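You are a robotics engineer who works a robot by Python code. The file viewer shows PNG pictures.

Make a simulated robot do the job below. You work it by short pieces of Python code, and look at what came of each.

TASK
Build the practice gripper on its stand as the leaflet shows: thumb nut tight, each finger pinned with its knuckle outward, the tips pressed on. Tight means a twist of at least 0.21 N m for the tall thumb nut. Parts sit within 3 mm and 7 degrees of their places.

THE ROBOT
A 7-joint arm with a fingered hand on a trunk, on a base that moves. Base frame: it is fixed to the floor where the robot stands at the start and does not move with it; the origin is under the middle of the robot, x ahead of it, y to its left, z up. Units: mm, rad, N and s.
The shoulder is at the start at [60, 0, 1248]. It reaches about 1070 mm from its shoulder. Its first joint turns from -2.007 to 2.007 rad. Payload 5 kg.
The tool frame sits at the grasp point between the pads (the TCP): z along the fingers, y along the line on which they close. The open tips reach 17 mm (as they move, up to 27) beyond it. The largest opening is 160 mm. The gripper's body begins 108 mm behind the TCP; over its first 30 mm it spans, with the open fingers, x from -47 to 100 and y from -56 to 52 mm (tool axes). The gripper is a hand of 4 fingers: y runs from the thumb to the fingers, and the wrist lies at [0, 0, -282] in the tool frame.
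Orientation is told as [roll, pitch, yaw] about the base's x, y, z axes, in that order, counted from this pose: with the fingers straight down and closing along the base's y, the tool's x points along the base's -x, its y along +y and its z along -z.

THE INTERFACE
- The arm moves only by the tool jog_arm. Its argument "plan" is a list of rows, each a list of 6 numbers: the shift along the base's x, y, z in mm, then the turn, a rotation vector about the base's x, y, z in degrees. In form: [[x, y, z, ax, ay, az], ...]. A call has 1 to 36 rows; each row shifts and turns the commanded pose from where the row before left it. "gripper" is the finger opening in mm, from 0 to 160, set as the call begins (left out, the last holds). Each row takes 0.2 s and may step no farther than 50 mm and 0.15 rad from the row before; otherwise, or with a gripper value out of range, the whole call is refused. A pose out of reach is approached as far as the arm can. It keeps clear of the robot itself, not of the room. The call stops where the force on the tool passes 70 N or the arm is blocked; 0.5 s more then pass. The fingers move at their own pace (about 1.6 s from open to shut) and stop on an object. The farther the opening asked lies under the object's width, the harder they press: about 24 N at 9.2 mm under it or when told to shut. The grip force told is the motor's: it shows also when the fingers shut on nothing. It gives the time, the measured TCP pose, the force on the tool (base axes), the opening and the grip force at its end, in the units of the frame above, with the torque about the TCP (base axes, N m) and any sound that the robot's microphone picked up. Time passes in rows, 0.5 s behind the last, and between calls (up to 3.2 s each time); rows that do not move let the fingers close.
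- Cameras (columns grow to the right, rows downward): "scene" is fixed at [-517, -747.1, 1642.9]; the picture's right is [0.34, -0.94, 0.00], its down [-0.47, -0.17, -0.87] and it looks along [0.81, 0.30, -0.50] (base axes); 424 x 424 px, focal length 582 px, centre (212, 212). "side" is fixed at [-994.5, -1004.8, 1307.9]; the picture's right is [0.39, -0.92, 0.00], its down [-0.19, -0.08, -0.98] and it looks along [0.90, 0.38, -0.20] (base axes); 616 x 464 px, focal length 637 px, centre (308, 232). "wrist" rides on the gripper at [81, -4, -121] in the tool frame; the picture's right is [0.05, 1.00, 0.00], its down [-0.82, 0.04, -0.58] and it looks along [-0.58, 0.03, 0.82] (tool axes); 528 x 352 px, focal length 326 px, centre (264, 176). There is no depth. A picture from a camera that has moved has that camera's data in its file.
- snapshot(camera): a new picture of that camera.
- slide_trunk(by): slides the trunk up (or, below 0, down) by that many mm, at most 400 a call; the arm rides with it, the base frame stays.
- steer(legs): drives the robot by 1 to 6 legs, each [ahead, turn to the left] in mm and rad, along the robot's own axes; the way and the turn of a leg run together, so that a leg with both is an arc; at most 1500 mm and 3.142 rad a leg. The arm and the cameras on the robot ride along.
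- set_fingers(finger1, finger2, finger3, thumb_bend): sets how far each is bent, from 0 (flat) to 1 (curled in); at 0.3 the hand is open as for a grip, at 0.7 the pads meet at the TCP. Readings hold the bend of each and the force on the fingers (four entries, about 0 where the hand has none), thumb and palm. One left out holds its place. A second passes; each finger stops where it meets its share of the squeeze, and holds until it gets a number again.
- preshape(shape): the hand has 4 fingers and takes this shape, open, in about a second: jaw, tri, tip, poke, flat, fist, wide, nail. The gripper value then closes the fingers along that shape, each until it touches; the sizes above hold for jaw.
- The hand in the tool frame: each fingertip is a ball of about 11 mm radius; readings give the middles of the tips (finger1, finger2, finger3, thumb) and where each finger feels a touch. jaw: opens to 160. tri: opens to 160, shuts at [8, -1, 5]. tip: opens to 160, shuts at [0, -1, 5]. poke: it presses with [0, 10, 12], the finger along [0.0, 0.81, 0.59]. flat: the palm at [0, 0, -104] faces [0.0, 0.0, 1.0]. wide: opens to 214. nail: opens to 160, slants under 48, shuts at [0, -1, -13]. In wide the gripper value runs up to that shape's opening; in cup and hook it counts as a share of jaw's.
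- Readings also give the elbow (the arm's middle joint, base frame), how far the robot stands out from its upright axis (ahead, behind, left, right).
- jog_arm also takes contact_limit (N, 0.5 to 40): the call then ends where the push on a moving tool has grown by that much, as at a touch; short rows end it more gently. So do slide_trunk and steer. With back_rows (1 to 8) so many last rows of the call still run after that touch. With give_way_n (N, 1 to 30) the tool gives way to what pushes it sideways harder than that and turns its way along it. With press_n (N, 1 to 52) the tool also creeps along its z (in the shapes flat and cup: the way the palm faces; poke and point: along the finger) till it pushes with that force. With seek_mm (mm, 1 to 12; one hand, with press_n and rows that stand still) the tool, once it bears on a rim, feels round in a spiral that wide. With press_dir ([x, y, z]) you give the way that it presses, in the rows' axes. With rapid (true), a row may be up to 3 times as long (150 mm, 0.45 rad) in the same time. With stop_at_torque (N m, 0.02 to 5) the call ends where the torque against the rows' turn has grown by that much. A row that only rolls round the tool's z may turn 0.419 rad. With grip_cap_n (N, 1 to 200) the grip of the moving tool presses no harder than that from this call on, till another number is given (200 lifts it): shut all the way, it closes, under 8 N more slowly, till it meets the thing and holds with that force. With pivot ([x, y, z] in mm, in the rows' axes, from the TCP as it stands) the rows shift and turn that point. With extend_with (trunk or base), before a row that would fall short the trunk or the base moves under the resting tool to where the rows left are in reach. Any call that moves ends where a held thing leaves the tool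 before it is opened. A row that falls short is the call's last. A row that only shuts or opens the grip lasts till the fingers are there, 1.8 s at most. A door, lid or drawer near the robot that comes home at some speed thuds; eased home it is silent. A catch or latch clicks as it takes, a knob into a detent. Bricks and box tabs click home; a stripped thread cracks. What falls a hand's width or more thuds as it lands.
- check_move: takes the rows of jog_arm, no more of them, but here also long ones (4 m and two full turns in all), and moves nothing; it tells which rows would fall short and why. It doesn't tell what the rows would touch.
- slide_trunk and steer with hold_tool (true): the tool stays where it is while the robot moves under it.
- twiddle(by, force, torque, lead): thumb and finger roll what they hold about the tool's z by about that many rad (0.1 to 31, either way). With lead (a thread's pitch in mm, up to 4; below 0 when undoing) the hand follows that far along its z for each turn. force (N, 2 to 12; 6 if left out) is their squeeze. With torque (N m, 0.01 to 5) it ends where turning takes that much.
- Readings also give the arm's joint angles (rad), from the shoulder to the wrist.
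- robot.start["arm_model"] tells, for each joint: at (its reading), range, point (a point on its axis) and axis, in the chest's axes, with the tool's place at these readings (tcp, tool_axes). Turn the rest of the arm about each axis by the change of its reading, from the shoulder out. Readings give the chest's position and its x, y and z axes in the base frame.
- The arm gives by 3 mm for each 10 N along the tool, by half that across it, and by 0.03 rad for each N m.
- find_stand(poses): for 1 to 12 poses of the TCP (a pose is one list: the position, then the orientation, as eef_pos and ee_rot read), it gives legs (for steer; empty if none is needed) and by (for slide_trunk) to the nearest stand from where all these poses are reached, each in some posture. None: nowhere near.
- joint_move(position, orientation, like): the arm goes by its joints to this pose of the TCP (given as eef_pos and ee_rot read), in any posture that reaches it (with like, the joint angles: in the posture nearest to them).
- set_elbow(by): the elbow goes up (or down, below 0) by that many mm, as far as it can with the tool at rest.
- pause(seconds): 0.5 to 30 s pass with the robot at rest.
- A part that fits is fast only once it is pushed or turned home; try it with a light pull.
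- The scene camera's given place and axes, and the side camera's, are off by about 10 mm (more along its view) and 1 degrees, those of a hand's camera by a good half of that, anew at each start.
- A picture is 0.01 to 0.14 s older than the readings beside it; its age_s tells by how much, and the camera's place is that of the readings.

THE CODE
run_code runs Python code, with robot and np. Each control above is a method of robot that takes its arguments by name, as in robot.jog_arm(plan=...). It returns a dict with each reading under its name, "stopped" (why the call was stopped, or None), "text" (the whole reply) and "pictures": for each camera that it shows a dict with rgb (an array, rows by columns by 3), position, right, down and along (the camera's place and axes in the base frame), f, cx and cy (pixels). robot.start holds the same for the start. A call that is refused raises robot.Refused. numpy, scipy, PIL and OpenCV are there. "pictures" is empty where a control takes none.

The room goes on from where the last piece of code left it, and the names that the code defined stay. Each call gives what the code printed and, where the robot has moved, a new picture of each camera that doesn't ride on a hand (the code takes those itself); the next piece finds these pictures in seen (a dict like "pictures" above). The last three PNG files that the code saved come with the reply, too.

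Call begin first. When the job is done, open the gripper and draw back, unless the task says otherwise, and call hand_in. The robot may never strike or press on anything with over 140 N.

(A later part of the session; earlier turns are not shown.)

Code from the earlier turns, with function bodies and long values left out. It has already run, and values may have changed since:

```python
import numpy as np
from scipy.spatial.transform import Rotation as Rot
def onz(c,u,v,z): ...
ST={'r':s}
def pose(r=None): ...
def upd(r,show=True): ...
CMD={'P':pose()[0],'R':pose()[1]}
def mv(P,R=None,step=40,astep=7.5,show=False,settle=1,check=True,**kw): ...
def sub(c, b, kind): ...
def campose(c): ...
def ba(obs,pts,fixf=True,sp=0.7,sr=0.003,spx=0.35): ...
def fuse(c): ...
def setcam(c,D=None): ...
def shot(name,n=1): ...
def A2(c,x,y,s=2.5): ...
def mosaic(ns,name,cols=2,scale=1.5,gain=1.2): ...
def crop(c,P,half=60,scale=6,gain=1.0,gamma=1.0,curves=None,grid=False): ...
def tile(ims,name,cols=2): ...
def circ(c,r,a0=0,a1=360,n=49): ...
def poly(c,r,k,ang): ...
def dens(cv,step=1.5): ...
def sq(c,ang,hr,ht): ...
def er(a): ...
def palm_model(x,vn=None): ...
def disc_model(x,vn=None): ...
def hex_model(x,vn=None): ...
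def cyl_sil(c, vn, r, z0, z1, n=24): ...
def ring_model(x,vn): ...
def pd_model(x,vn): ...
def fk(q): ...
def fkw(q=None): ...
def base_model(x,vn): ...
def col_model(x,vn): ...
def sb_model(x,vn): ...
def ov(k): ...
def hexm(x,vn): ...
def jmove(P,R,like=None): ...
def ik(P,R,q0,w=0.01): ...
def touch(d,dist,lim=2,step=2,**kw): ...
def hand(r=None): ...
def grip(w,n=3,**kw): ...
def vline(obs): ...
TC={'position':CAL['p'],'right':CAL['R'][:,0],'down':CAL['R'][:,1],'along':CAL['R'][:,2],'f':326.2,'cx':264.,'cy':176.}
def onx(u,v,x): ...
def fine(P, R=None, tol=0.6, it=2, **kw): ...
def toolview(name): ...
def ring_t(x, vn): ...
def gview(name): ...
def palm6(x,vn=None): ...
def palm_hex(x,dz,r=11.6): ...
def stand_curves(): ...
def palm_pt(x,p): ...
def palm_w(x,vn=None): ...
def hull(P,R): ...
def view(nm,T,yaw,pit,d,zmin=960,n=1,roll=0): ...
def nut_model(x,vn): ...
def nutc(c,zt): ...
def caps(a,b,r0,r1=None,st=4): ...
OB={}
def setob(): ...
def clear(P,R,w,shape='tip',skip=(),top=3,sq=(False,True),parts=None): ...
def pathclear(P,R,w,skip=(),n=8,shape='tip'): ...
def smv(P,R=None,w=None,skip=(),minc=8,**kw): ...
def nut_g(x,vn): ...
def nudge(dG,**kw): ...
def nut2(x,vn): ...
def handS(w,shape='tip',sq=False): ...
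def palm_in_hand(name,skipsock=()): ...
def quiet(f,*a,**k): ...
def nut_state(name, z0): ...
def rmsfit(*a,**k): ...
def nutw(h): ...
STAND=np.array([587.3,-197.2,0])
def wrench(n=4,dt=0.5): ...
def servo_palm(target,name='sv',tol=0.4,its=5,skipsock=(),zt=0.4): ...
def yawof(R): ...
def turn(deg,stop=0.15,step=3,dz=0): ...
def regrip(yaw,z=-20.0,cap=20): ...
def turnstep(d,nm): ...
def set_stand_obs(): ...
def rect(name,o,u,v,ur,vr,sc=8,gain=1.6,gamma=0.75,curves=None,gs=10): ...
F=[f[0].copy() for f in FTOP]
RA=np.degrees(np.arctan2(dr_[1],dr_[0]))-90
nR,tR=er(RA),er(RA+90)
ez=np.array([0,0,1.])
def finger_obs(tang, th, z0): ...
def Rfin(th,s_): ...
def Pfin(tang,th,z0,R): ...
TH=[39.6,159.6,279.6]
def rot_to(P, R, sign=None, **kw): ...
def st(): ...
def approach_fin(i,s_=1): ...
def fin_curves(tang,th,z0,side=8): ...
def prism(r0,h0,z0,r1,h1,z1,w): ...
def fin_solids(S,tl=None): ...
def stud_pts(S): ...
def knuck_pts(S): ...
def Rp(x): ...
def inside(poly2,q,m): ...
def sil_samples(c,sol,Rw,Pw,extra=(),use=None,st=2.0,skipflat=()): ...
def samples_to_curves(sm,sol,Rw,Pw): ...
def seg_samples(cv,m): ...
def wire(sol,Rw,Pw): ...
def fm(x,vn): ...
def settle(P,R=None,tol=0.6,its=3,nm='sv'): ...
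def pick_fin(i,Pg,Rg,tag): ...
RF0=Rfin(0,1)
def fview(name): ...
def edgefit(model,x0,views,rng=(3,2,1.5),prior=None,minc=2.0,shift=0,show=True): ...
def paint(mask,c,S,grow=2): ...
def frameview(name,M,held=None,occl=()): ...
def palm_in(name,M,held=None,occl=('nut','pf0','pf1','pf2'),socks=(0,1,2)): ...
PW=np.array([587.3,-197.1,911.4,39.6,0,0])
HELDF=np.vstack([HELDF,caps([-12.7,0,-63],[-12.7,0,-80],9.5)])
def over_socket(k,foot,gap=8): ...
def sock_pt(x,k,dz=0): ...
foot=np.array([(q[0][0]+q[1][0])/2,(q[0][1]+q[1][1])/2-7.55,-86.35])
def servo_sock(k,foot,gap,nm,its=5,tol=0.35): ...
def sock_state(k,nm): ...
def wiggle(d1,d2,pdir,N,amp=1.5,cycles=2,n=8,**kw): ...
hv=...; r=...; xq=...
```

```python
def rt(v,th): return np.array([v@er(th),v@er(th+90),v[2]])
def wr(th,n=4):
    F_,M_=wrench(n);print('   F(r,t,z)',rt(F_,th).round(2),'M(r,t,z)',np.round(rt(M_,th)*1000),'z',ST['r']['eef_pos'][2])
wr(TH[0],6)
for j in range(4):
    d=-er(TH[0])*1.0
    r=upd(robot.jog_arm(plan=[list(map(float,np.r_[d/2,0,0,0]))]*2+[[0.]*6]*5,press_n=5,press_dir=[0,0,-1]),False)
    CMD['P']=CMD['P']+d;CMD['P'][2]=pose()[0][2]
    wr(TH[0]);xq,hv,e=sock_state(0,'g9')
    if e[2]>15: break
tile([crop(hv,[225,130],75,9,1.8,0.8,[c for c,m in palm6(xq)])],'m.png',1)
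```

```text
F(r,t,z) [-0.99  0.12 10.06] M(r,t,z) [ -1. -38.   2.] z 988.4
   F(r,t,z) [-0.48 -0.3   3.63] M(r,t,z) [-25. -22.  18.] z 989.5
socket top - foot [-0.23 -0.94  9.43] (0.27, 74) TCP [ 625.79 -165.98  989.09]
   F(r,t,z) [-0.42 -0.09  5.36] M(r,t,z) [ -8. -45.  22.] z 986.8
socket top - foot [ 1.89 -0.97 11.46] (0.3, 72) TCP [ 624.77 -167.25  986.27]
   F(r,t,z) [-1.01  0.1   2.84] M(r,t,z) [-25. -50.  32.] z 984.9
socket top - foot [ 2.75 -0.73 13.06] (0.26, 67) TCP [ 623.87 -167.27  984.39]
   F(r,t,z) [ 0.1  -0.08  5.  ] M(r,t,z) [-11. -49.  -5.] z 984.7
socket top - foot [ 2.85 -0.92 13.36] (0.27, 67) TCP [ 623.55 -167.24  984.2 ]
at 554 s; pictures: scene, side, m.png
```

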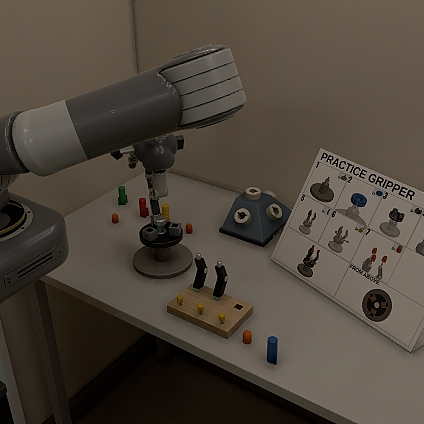

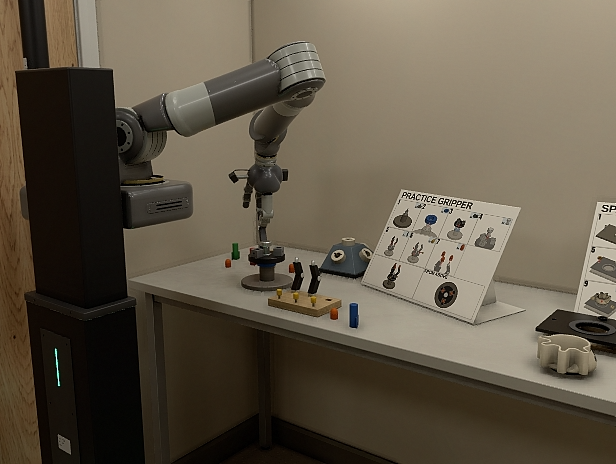

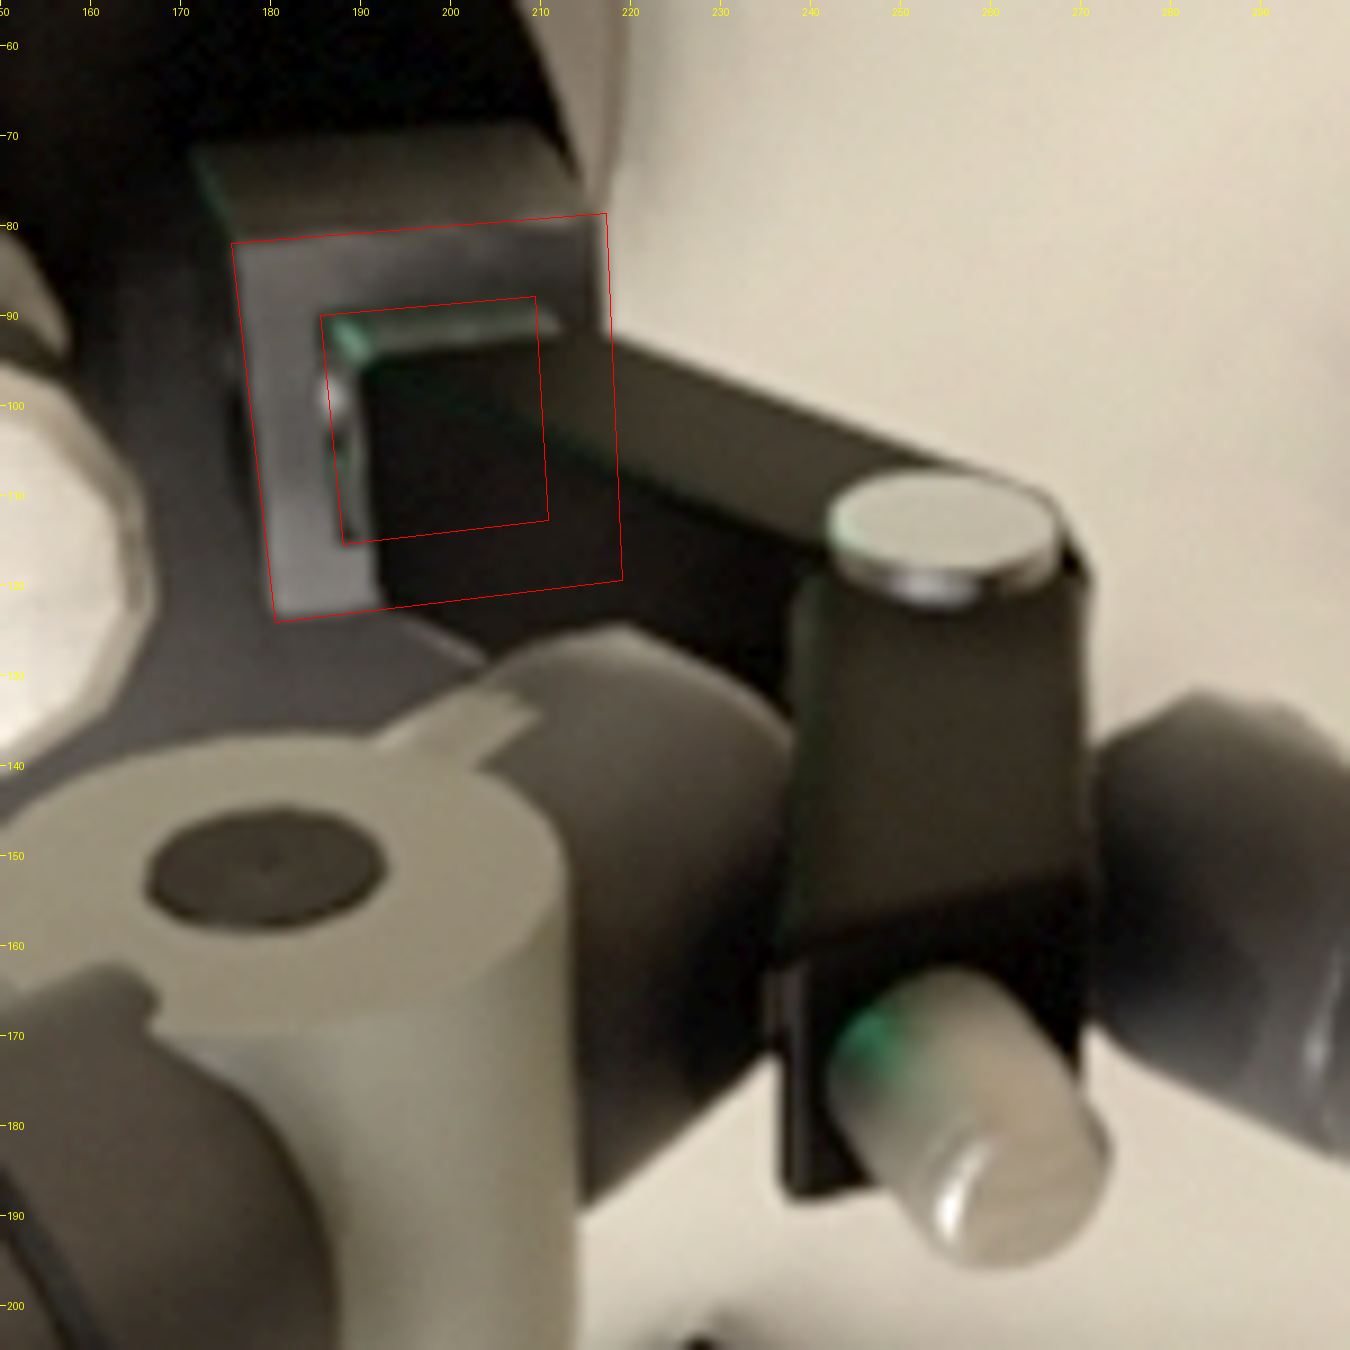

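```python
def tip_about(axis,deg,piv,N,pdir=(0,0,-1),hold=5):
    rv=np.array(axis)*deg
    r=upd(robot.jog_arm(plan=[list(map(float,np.r_[0,0,0,rv/2]))]*2+[[0.]*6]*hold,press_n=N,press_dir=list(map(float,pdir)),pivot=list(map(float,piv-CMD['P']))),False)
    Q=Rot.from_rotvec(np.radians(rv)).as_matrix();CMD['R']=Q@CMD['R'];CMD['P']=piv+Q@(CMD['P']-piv)
    d=np.array(pdir,float);CMD['P']=CMD['P']+d*((pose()[0]-CMD['P'])@d);return r
def depth_state(k,nm):
    c=shot(nm,2);xq,hv=palm_in(nm,RF0,HELDF);e=Rp(xq).T@(sock_pt(xq,k)-foot);print('depth %.1f'%e[2],'palm in hand',xq,ST['fit'],'TCP',c['P']);return xq,hv,e
piv=STAND+er(TH[0])*35.8+ez*905
for j in range(4):
    tip_about(er(TH[0]+90),-1.0,piv,4);wr(TH[0]);xq,hv,e=depth_state(0,'g10')
    if e[2]>20: break
tile([crop(hv,[225,130],75,9,1.8,0.8,[c for c,m in palm6(xq)])],'m.png',1)
```

```text
F(r,t,z) [-0.69  0.02 -0.32] M(r,t,z) [ 32. -52.  -0.] z 978.3
depth 18.6 palm in hand [-46.15  -1.06 -67.26   0.48  -0.51   0.85] (0.27, 62) TCP [ 622.09 -168.55  979.05]
   F(r,t,z) [0.49 0.03 3.37] M(r,t,z) [ -9. -38.  12.] z 977.2
depth 20.2 palm in hand [-46.32  -1.36 -65.05   0.51  -0.76   1.97] (0.28, 62) TCP [ 621.65 -168.75  977.45]
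at 561 s; pictures: scene, side, m.png
```

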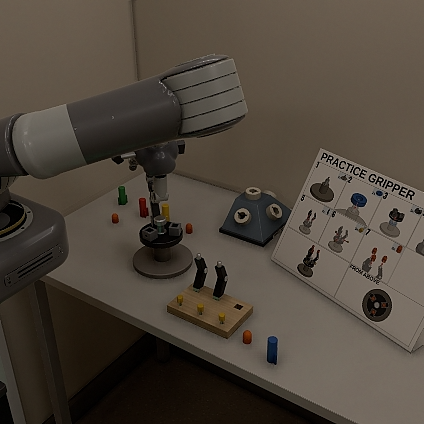

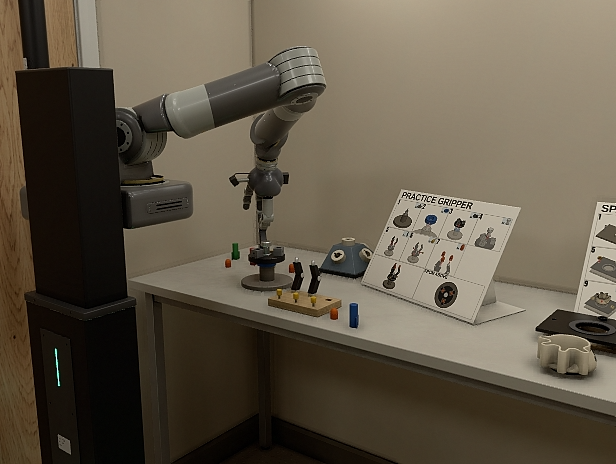

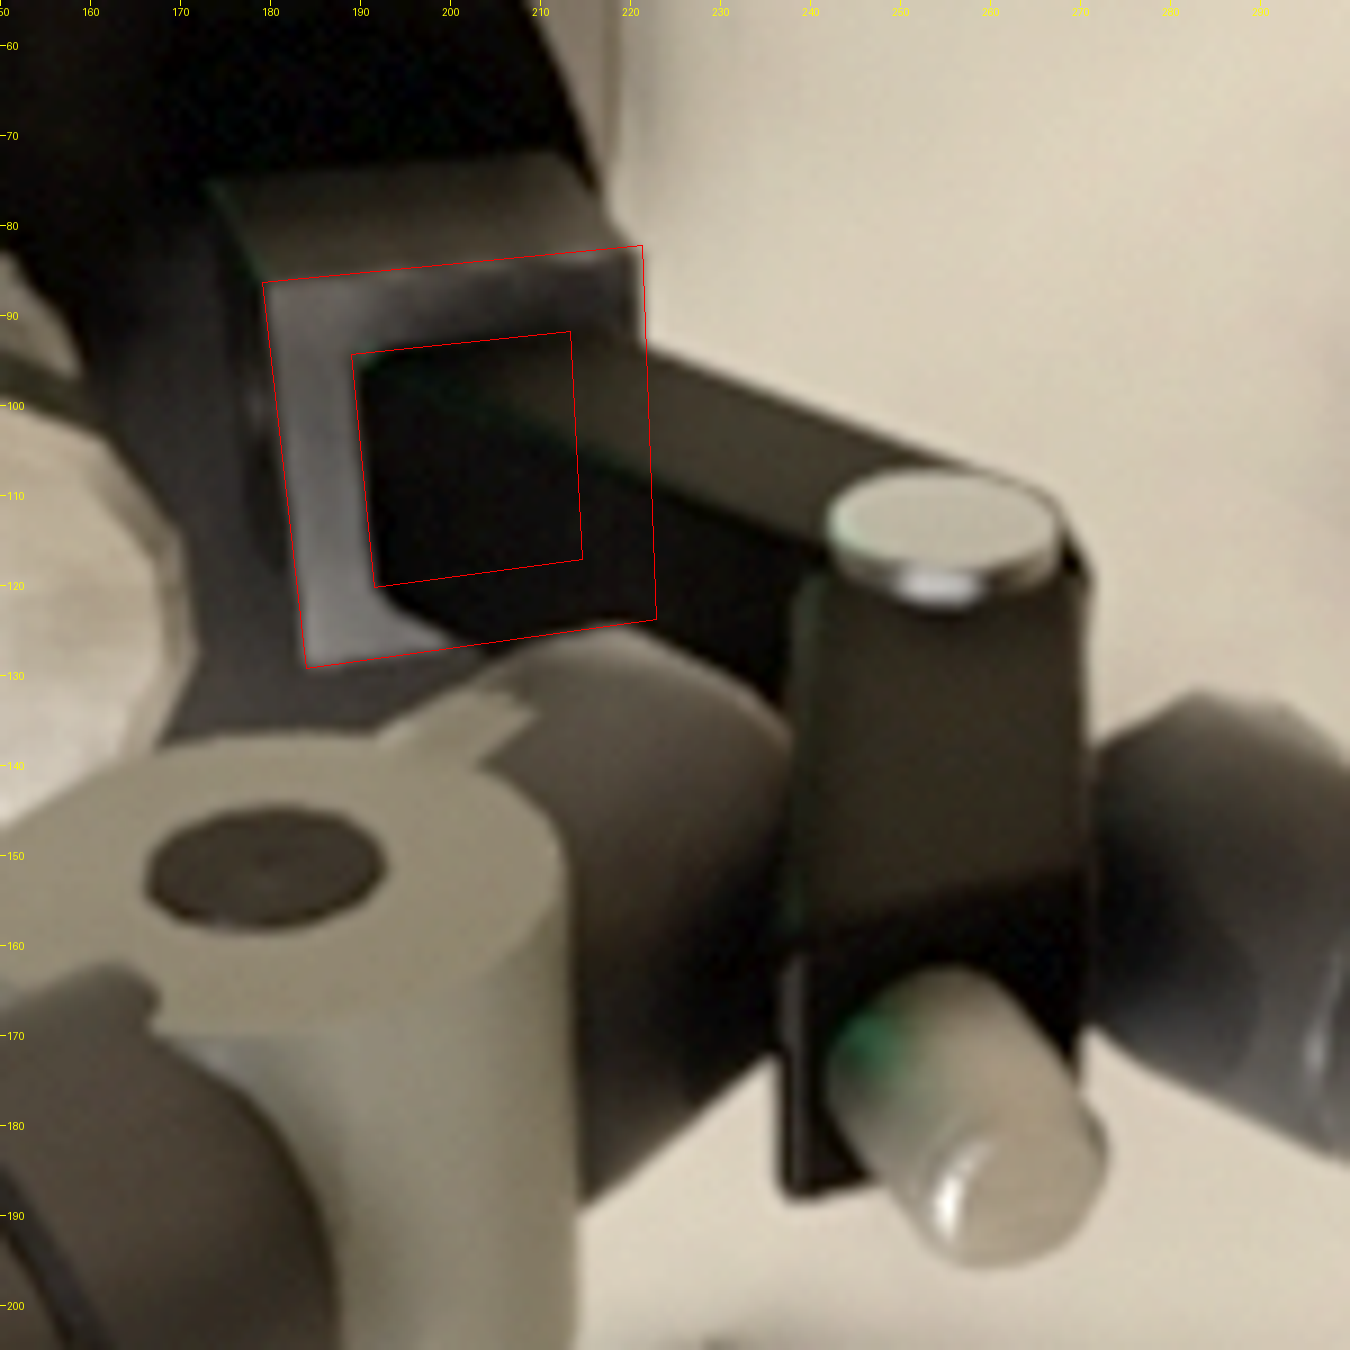

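```python
tip_about(er(TH[0]+90),-1.0,piv,8,hold=8);wr(TH[0]);xq,hv,e=depth_state(0,'g11')
tip_about(er(TH[0]+90),0.0,piv,2,hold=4);wr(TH[0]);xq,hv,e=depth_state(0,'g11')
grip(34,n=2,grip_cap_n=200)
c=shot('g12',2)
mv(CMD['P']-CMD['R'][:,2]*55,step=8)
OB['pf0']=finger_obs(STAND+er(TH[0])*35.8,TH[0],912);del OB['fin2']
c=shot('g13',2)
tile([crop(k,[225,130],90,4,1.8,0.8) for k in('g11','g12','g13')],'m.png',2)
```

```text
F(r,t,z) [ 0.45 -0.05  7.47] M(r,t,z) [  3. -16.  10.] z 977.6
depth 20.9 palm in hand [-46.26  -1.06 -63.83   0.54  -0.42   2.91] (0.25, 59) TCP [ 621.27 -169.57  977.13]
   F(r,t,z) [ 0.46 -0.12  0.52] M(r,t,z) [ 11. -58. -12.] z 978.3
depth 19.9 palm in hand [-46.13  -1.22 -64.78   0.46  -0.6    2.85] (0.31, 64) TCP [ 620.45 -170.86  978.07]
t 570.4 pos [620.1, -170.4, 978.1] rot [0.408, -0.006, -0.886] F [-0.1, 0.4, -0.4] M [0.01, 0.01, -0.04] w 35.5 ff 0.0 stop None
  w 35.5 ff 0.0 [0.0, 0.0, 0.0, 0.1, 0.0, 0.0] tips [[30.9, 124.3, -14.8], [-0.5, 27.0, 6.0], [-29.7, 124.3, -14.1], [-0.3, -29.8, 3.5]] touch None sound None
at 572 s; pictures: scene, side, m.png
```

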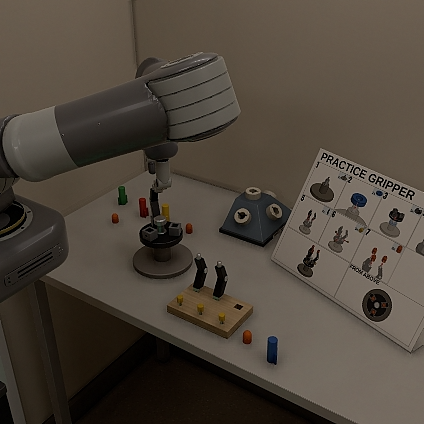

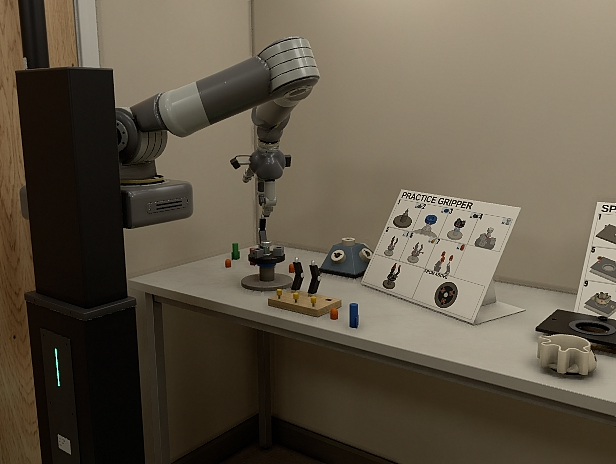

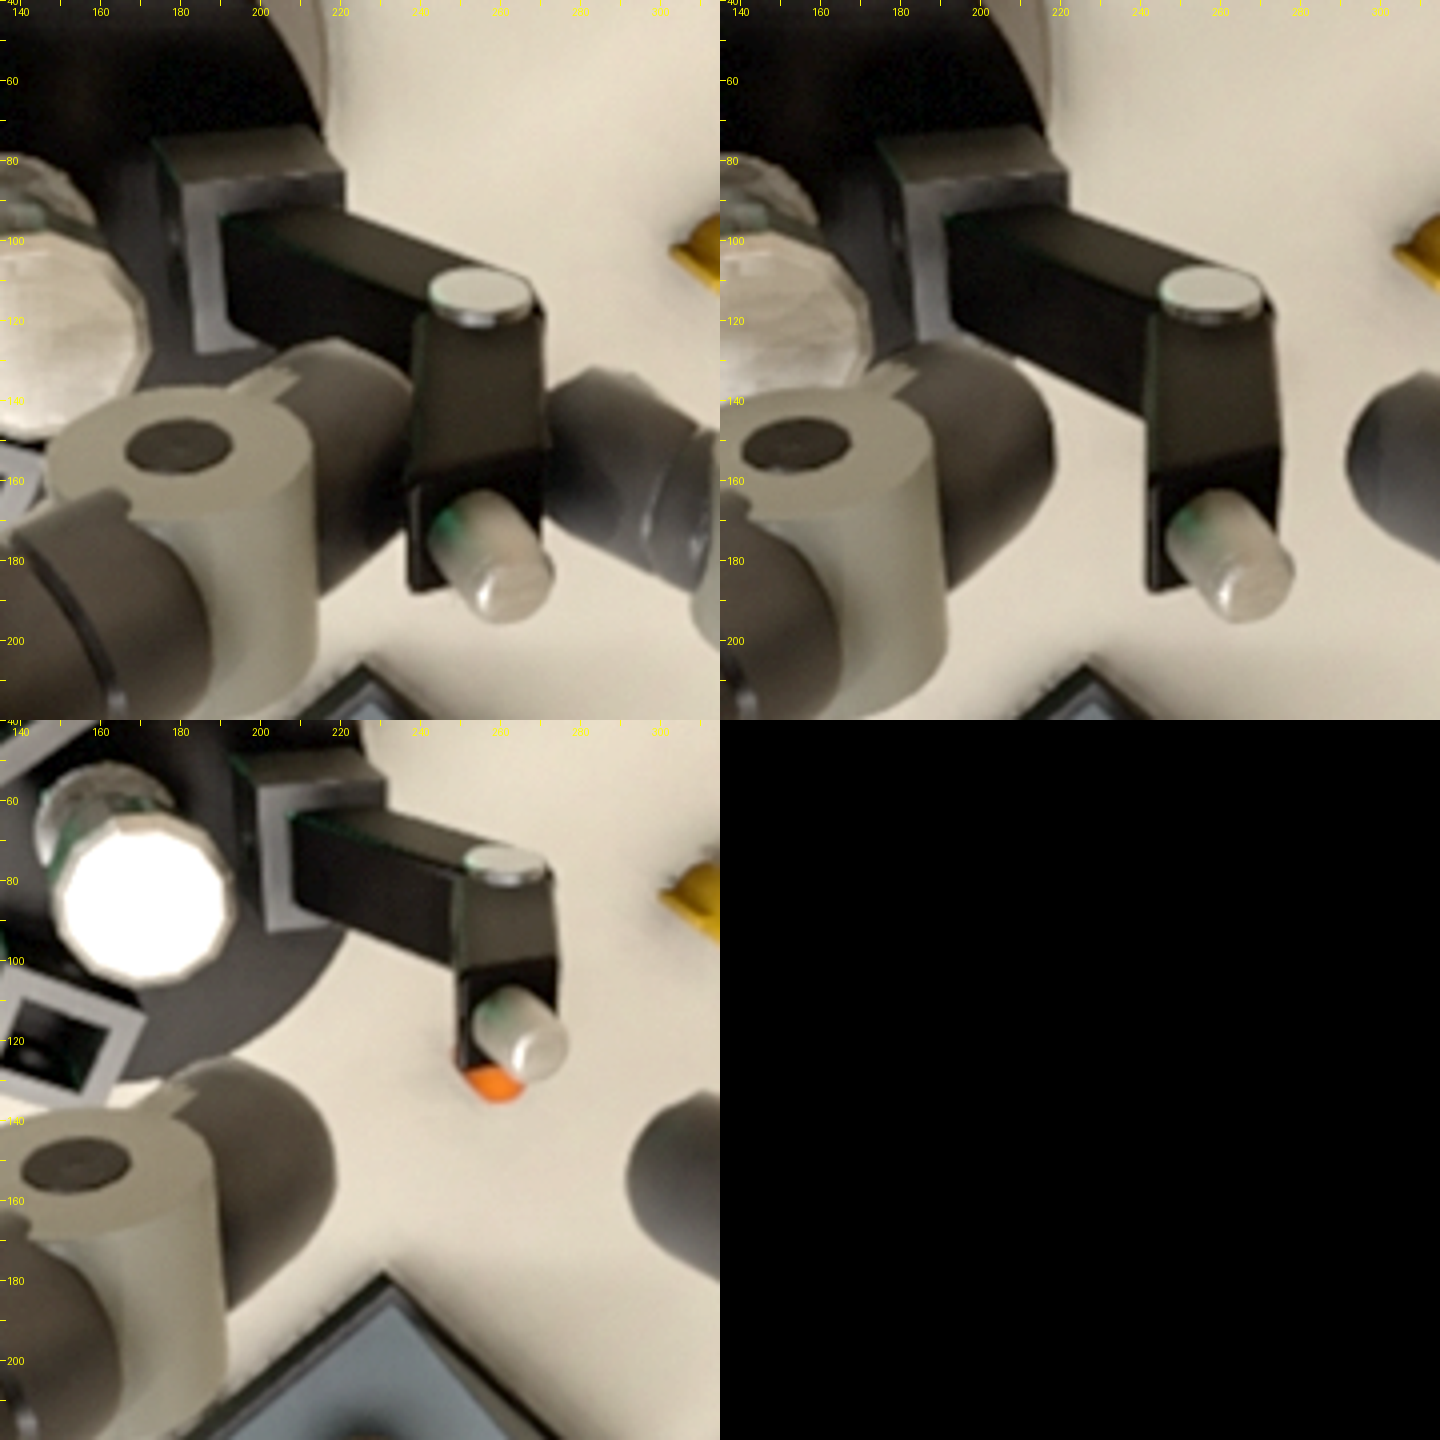

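```python
HELD={'S':None}
_hs=handS
def handS(w,shape='tip',sq=False):
    H=_hs(w,shape,sq)
    if HELD['S'] is not None: H['held']=HELD['S']
    return H
def to_tool(S,M): return np.c_[S[:,:3]@M,S[:,3]]
smv(CMD['P']+[0,0,35],step=15)
smv([540,-330,1060],Rfin(RA,1),step=25)
def fetch_fin(i,tag):
    R=Rfin(RA,1);Pg=Pfin(F[i]-nR*8,RA,829.5,R)+R[:,1]*0.8
    rot_to(Pg-R[:,2]*90,R,gripper=36)
    smv(Pg-R[:,2]*40,R,step=10)
    c=pick_fin(i,Pg,R,tag)
    return c
c=fetch_fin(1,'h1')
tile([crop(c,[255,130],90,5,1.8,0.8,fin_curves(F[1]-nR*8,RA,829.5))],'m.png',1)
```

```text
at grasp [ 0.14 -0.01  0.2 ]
at 583 s; pictures: scene, side, m.png
```

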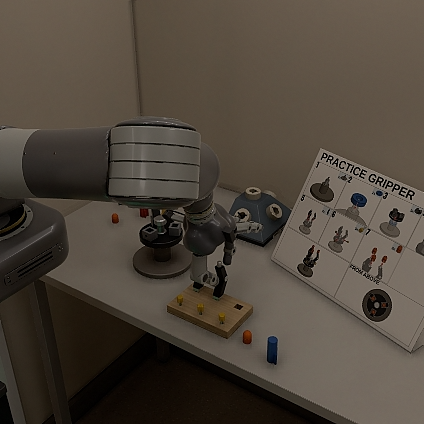

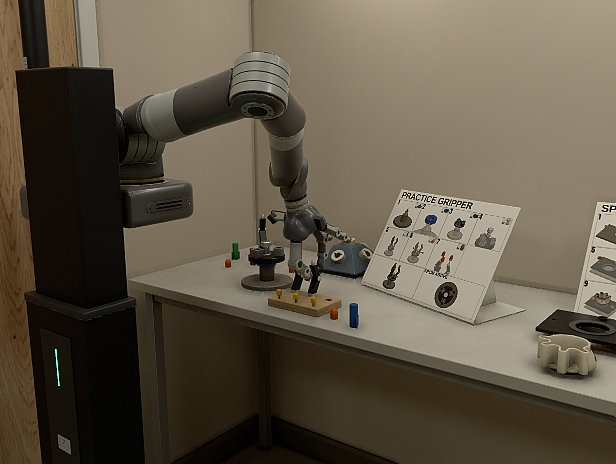

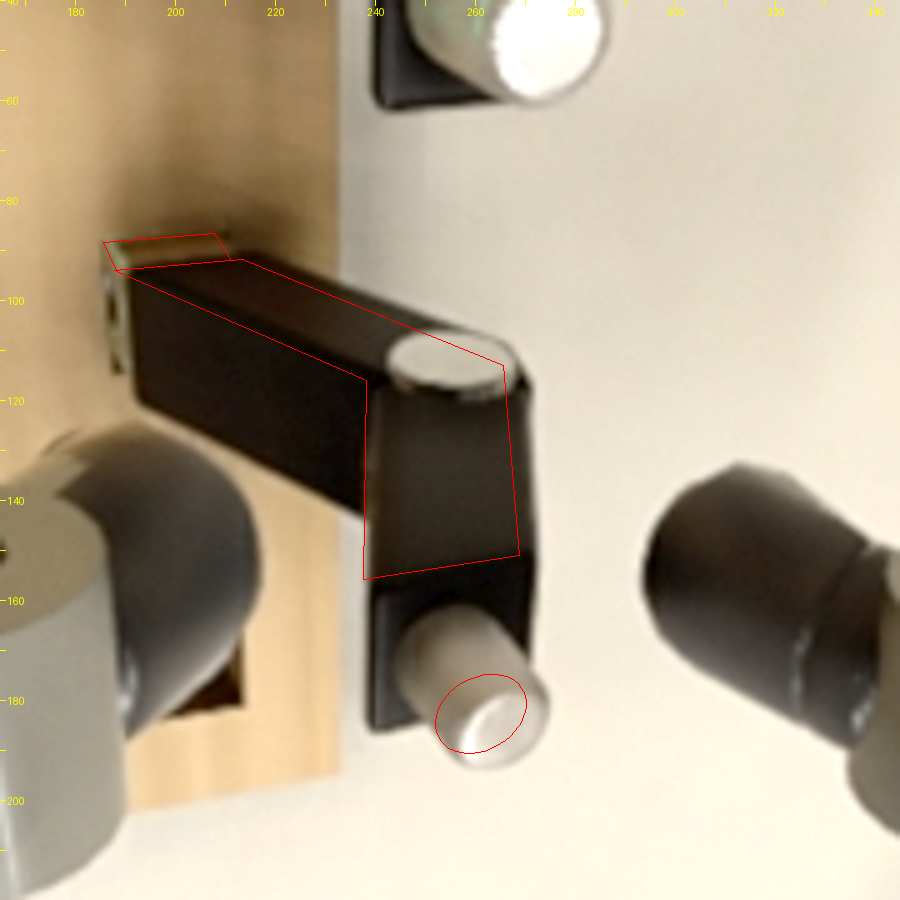

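```python
def lift_fin(i,tag):
    grip(0,n=8,grip_cap_n=18)
    r=mv(CMD['P']+[0,0,28],step=3,contact_limit=5)
    if r['stopped']: raise RuntimeError('stuck in rack')
    del OB['fin%d'%i];HELD['S']=to_tool(HELDF,RF0)
    mv(CMD['P']+[0,0,105],step=12);hand()
lift_fin(1,'h')
smv([560,-370,1030],step=15,w=14)
upd(robot.pause(seconds=2),False)
c=shot('h2',4)
tile([crop(c,[205,100],40,14,1.6,0.8)],'m.png',1)
```

```text
t 586.2 pos [484.1, -387.4, 893.2] rot [0.36, -0.004, -1.817] F [-0.2, 0.0, 0.5] M [-0.02, -0.02, 0.0] w 12.7 ff 17.8 stop None
  w 12.7 ff 17.8 [0.0, 15.9, 0.0, 0.1, 16.0, 0.1] tips [[29.9, 96.4, 4.2], [-0.2, 14.7, 5.2], [-30.3, 94.8, 4.6], [-0.5, -17.6, 4.2]] touch [None, [-0.4, 8.2, 6.1], None, [0.0, -8.2, 3.7]] sound None
  w 12.6 ff 17.4 [0.0, 15.9, 0.0, 0.1, 16.0, 0.0] tips [[30.4, 94.3, 5.5], [-0.2, 14.7, 5.2], [-30.3, 94.8, 4.6], [-0.5, -17.6, 4.2]] touch [None, [0.9, 7.7, 5.6], None, [-0.9, -8.1, 4.1]] sound None
at 595 s; pictures: scene, side, m.png
```

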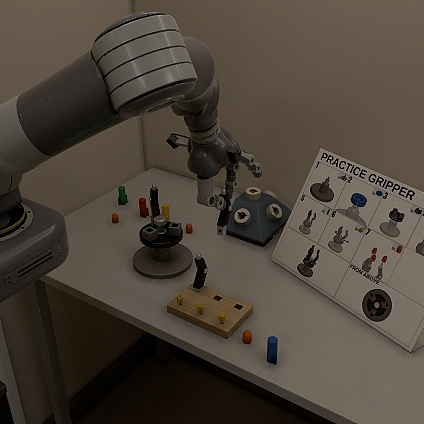

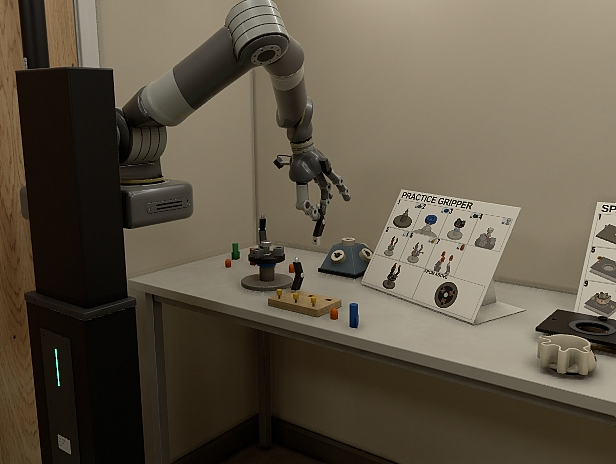

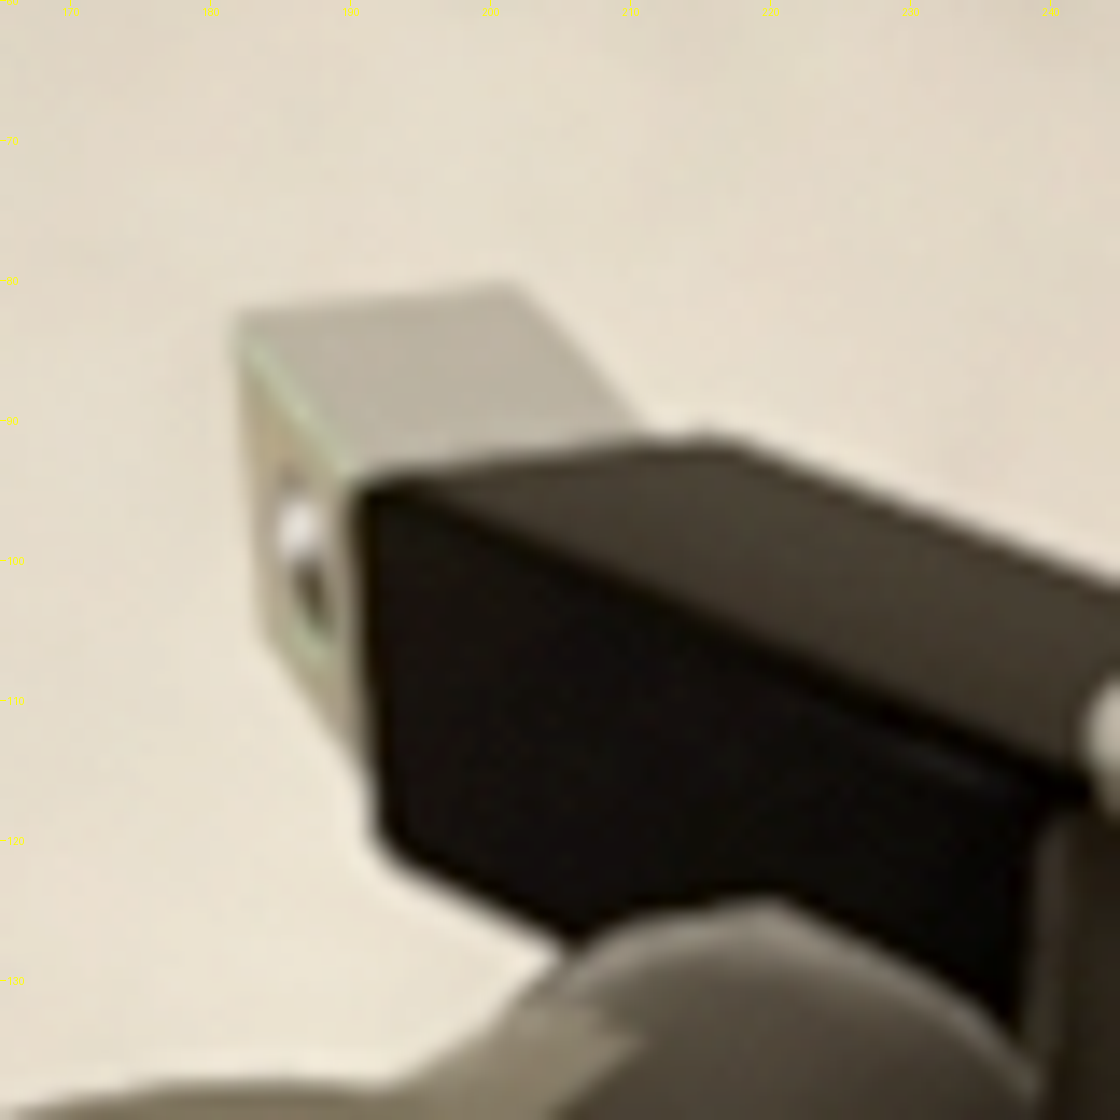

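```python
Q3=Rot.from_euler('y',-3,degrees=True).as_matrix()
RF00=Rfin(0,1);RF0=Q3@RF00
HELDF=np.c_[HELDF[:,:3]@Q3.T,HELDF[:,3]]
def foot_from(name,uvs):
    c={k:(RF00@v if isinstance(v,np.ndarray) else v) for k,v in TC.items()}
    q=[onz(c,*uv,-85.8) for uv in uvs];return Q3@np.array([(q[0][0]+q[1][0])/2,(q[0][1]+q[1][1])/2-7.6,-85.8])
foot=foot_from('h2',[(181.4,82.1),(201.6,80.0)]);print(foot)
def over_socket(k,foot,gap=8):
    Rg=Rot.from_euler('z',TH[k],degrees=True).as_matrix()
    return STAND+er(TH[k])*35.8+ez*(PW[2]+gap)-Rg@np.array(foot),Rg@RF0
P,R=over_socket(2,foot);print(P)
rot_to(P+[0,0,30],R,w=14);st()
r=smv(P,step=6,contact_limit=3,w=14,skip=('sock2',),minc=3);st()
xq,hv=servo_sock(2,foot,3,'h3',its=3,tol=0.5)
tile([crop(hv,[195,95],45,14,1.8,0.8,[c for c,m in palm6(xq)]+[sq(foot,0,6.45,7.5)])],'m.png',1)
```

```text
[ -8.26   0.33 -86.35]
[ 594.32 -240.7  1005.75]
cerr [ 0.48  0.9  -1.85 -0.29  0.07 -0.28] q [0.717, 0.644, 1.07, 2.178, 2.234, -1.227, -0.501] elbow [315.9, -281.7, 1542.6]
cerr [ 0.18  0.6  -2.05 -0.31  0.18 -0.17] q [0.679, 0.709, 1.019, 2.189, 2.147, -1.216, -0.433] elbow [334.3, -295.1, 1529.8]
0 [ 2.08  0.12 -1.83] 0.6 (0.33, 66)
1 [-0.16 -0.91 -1.52] 0.5 (0.34, 66)
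2 [-1.23  0.18 -0.76] 0.5 (0.32, 67)
at 600 s; pictures: scene, side, m.png
```

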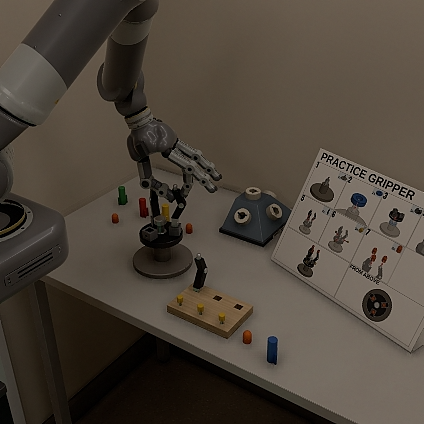

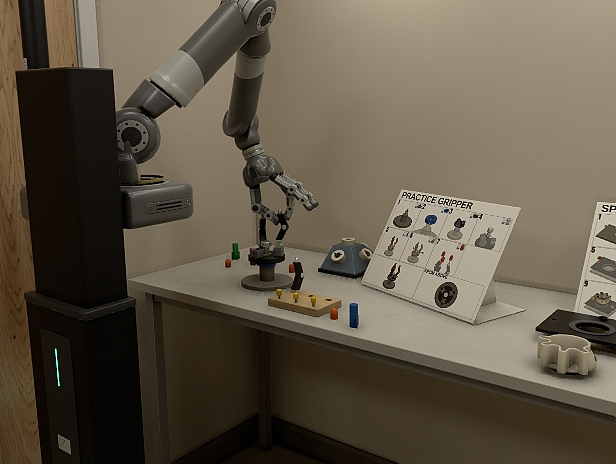

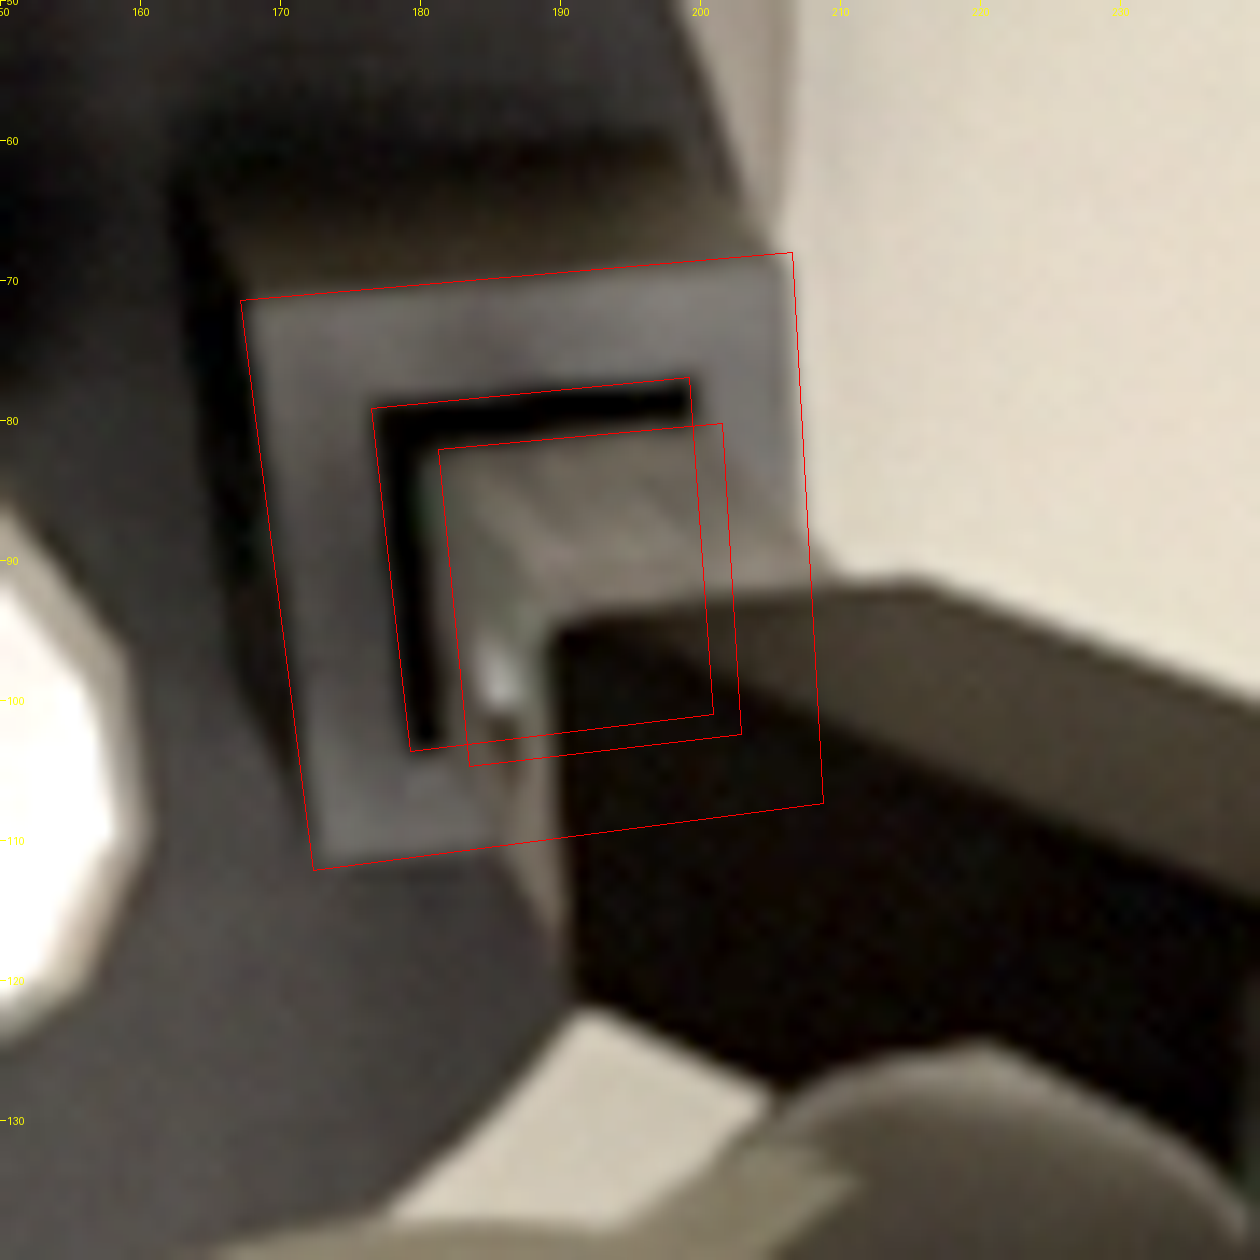

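```python
foot=foot+[-0.7,0,0]
mv(CMD['P']+er(TH[2])*-0.5+[0,0,-1],check=False)
r=touch([0,0,-1],28,lim=4,step=1);hand();wr(TH[2])
xq,hv,e=depth_state(2,'h5')
tile([crop(hv,[225,130],75,7,1.8,0.8,[c for c,m in palm6(xq)])],'m.png',1)
```

```text
t 606.4 pos [594.4, -239.8, 979.1] rot [0.417, -0.002, -2.979] F [1.0, 0.0, 1.2] M [-0.06, -0.03, 0.0] w 12.9 ff 18.3 stop stopped in row 26: the force on the tool changed by as much as was asked; the commanded pose now lies on the row's line, as far along as the tool got
  w 12.9 ff 18.3 [0.0, 16.9, 0.0, 0.1, 16.1, 0.0] tips [[30.4, 94.3, 5.5], [-0.3, 17.1, 5.4], [-30.3, 94.8, 4.6], [-0.1, -17.1, 2.9]] touch [None, [0.3, 8.0, 6.6], None, [0.4, -7.4, 4.2]] sound None
   F(r,t,z) [0.23 0.09 1.32] M(r,t,z) [  4. -39.  10.] z 979.1
depth 19.5 palm in hand [-43.2   -0.53 -66.78 120.5    0.02   0.1 ] (0.31, 40) TCP [ 594.23 -240.53  978.67]
at 608 s; pictures: scene, side, m.png
```

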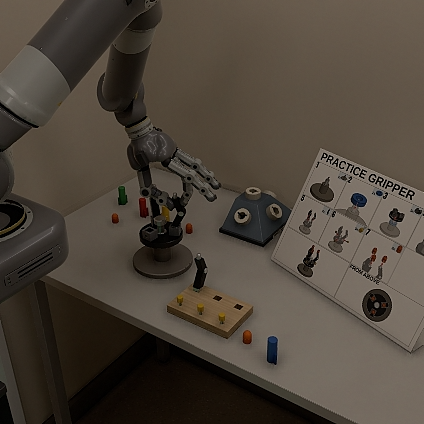

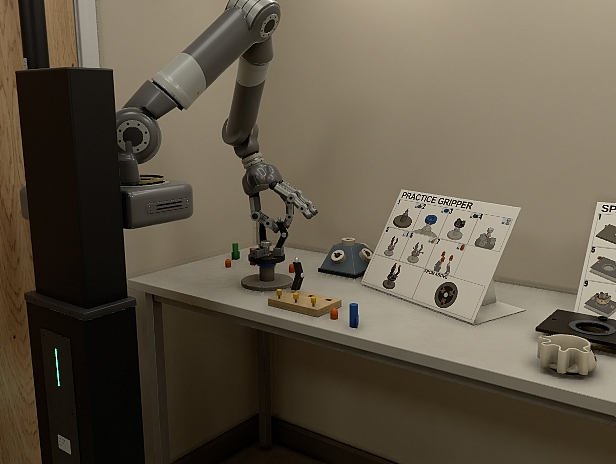

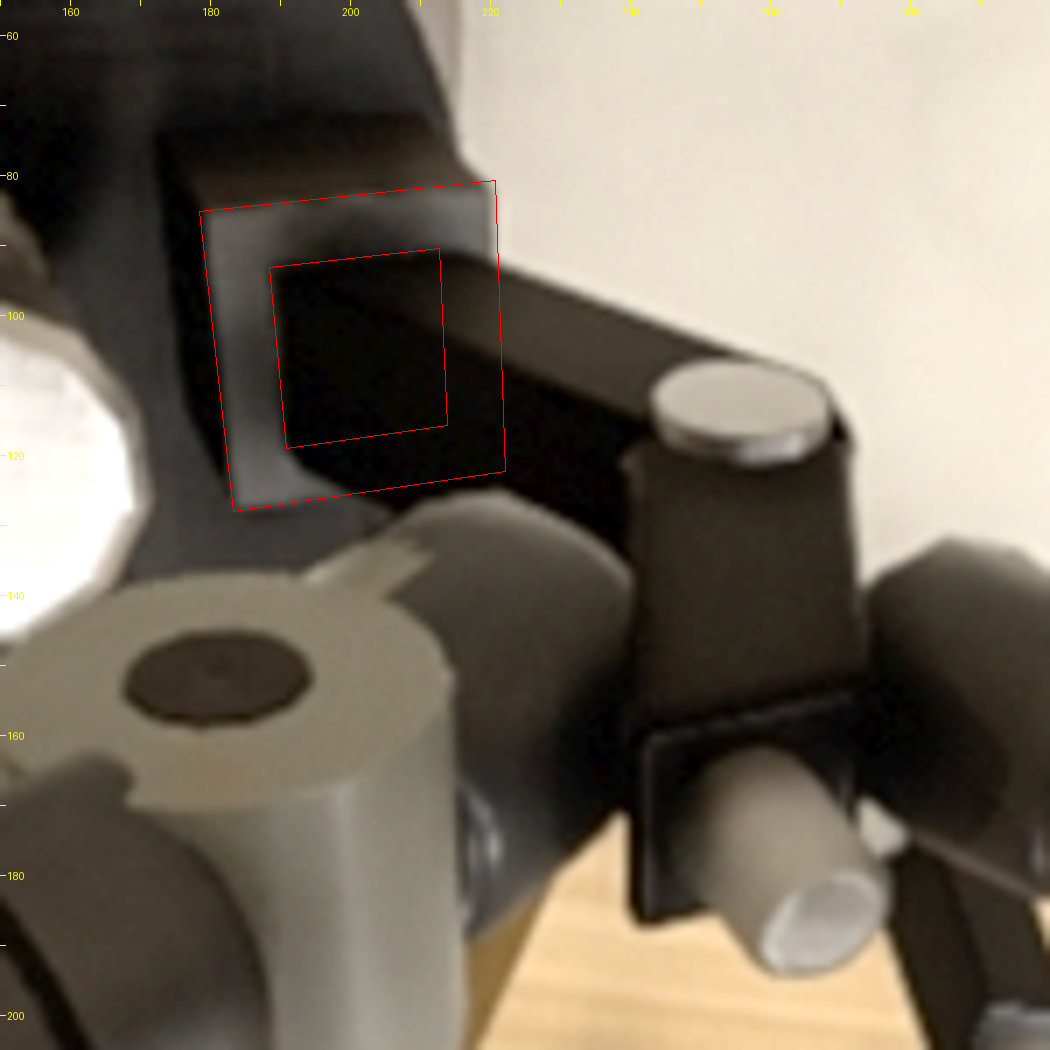

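```python
def seat_release(k,tag):
    piv=STAND+er(TH[k])*35.8+ez*905
    tip_about(er(TH[k]+90),-0.5,piv,8,hold=8);wr(TH[k]);depth_state(k,tag+'a')
    tip_about(er(TH[k]+90),0.0,piv,2,hold=4);depth_state(k,tag+'a')
    grip(34,n=2,grip_cap_n=200);HELD['S']=None
    shot(tag+'b',2)
    mv(CMD['P']-CMD['R'][:,2]*55,step=8)
    OB['pf%d'%k]=finger_obs(STAND+er(TH[k])*35.8,TH[k],912)
    shot(tag+'c',2)
seat_release(2,'h6')
smv(CMD['P']+[0,0,30],step=15)
smv([510,-320,1060],Rfin(RA,1),step=25)
c=fetch_fin(0,'i1')
tile([crop('h6b',[225,130],90,4,1.8,0.8),crop('h6c',[225,130],90,4,1.8,0.8),crop(c,[255,130],90,4,1.8,0.8,fin_curves(F[0]-nR*8,RA,829.5))],'m.png',2)
```

```text
F(r,t,z) [0.11 0.05 8.33] M(r,t,z) [-10. -44.  12.] z 977.9
depth 20.3 palm in hand [-43.51  -0.89 -65.54 120.78  -0.16   0.76] (0.3, 36) TCP [ 594.62 -241.14  977.71]
depth 19.9 palm in hand [-43.32  -0.64 -66.09 120.76  -0.2    0.57] (0.3, 38) TCP [ 594.55 -240.23  979.01]
t 615.6 pos [593.7, -239.5, 978.8] rot [0.418, 0.001, -2.977] F [1.0, -0.1, -0.5] M [0.05, 0.01, 0.0] w 33.8 ff 0.1 stop None
  w 33.8 ff 0.1 [0.1, 0.1, 0.0, 0.0, 0.0, 0.0] tips [[30.2, 123.7, -14.1], [0.3, 28.1, 5.7], [-30.3, 124.9, -15.0], [-0.1, -30.5, 4.8]] touch None sound None
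at grasp [ 0.05  0.12 -0.53]
at 627 s; pictures: scene, side, m.png
```

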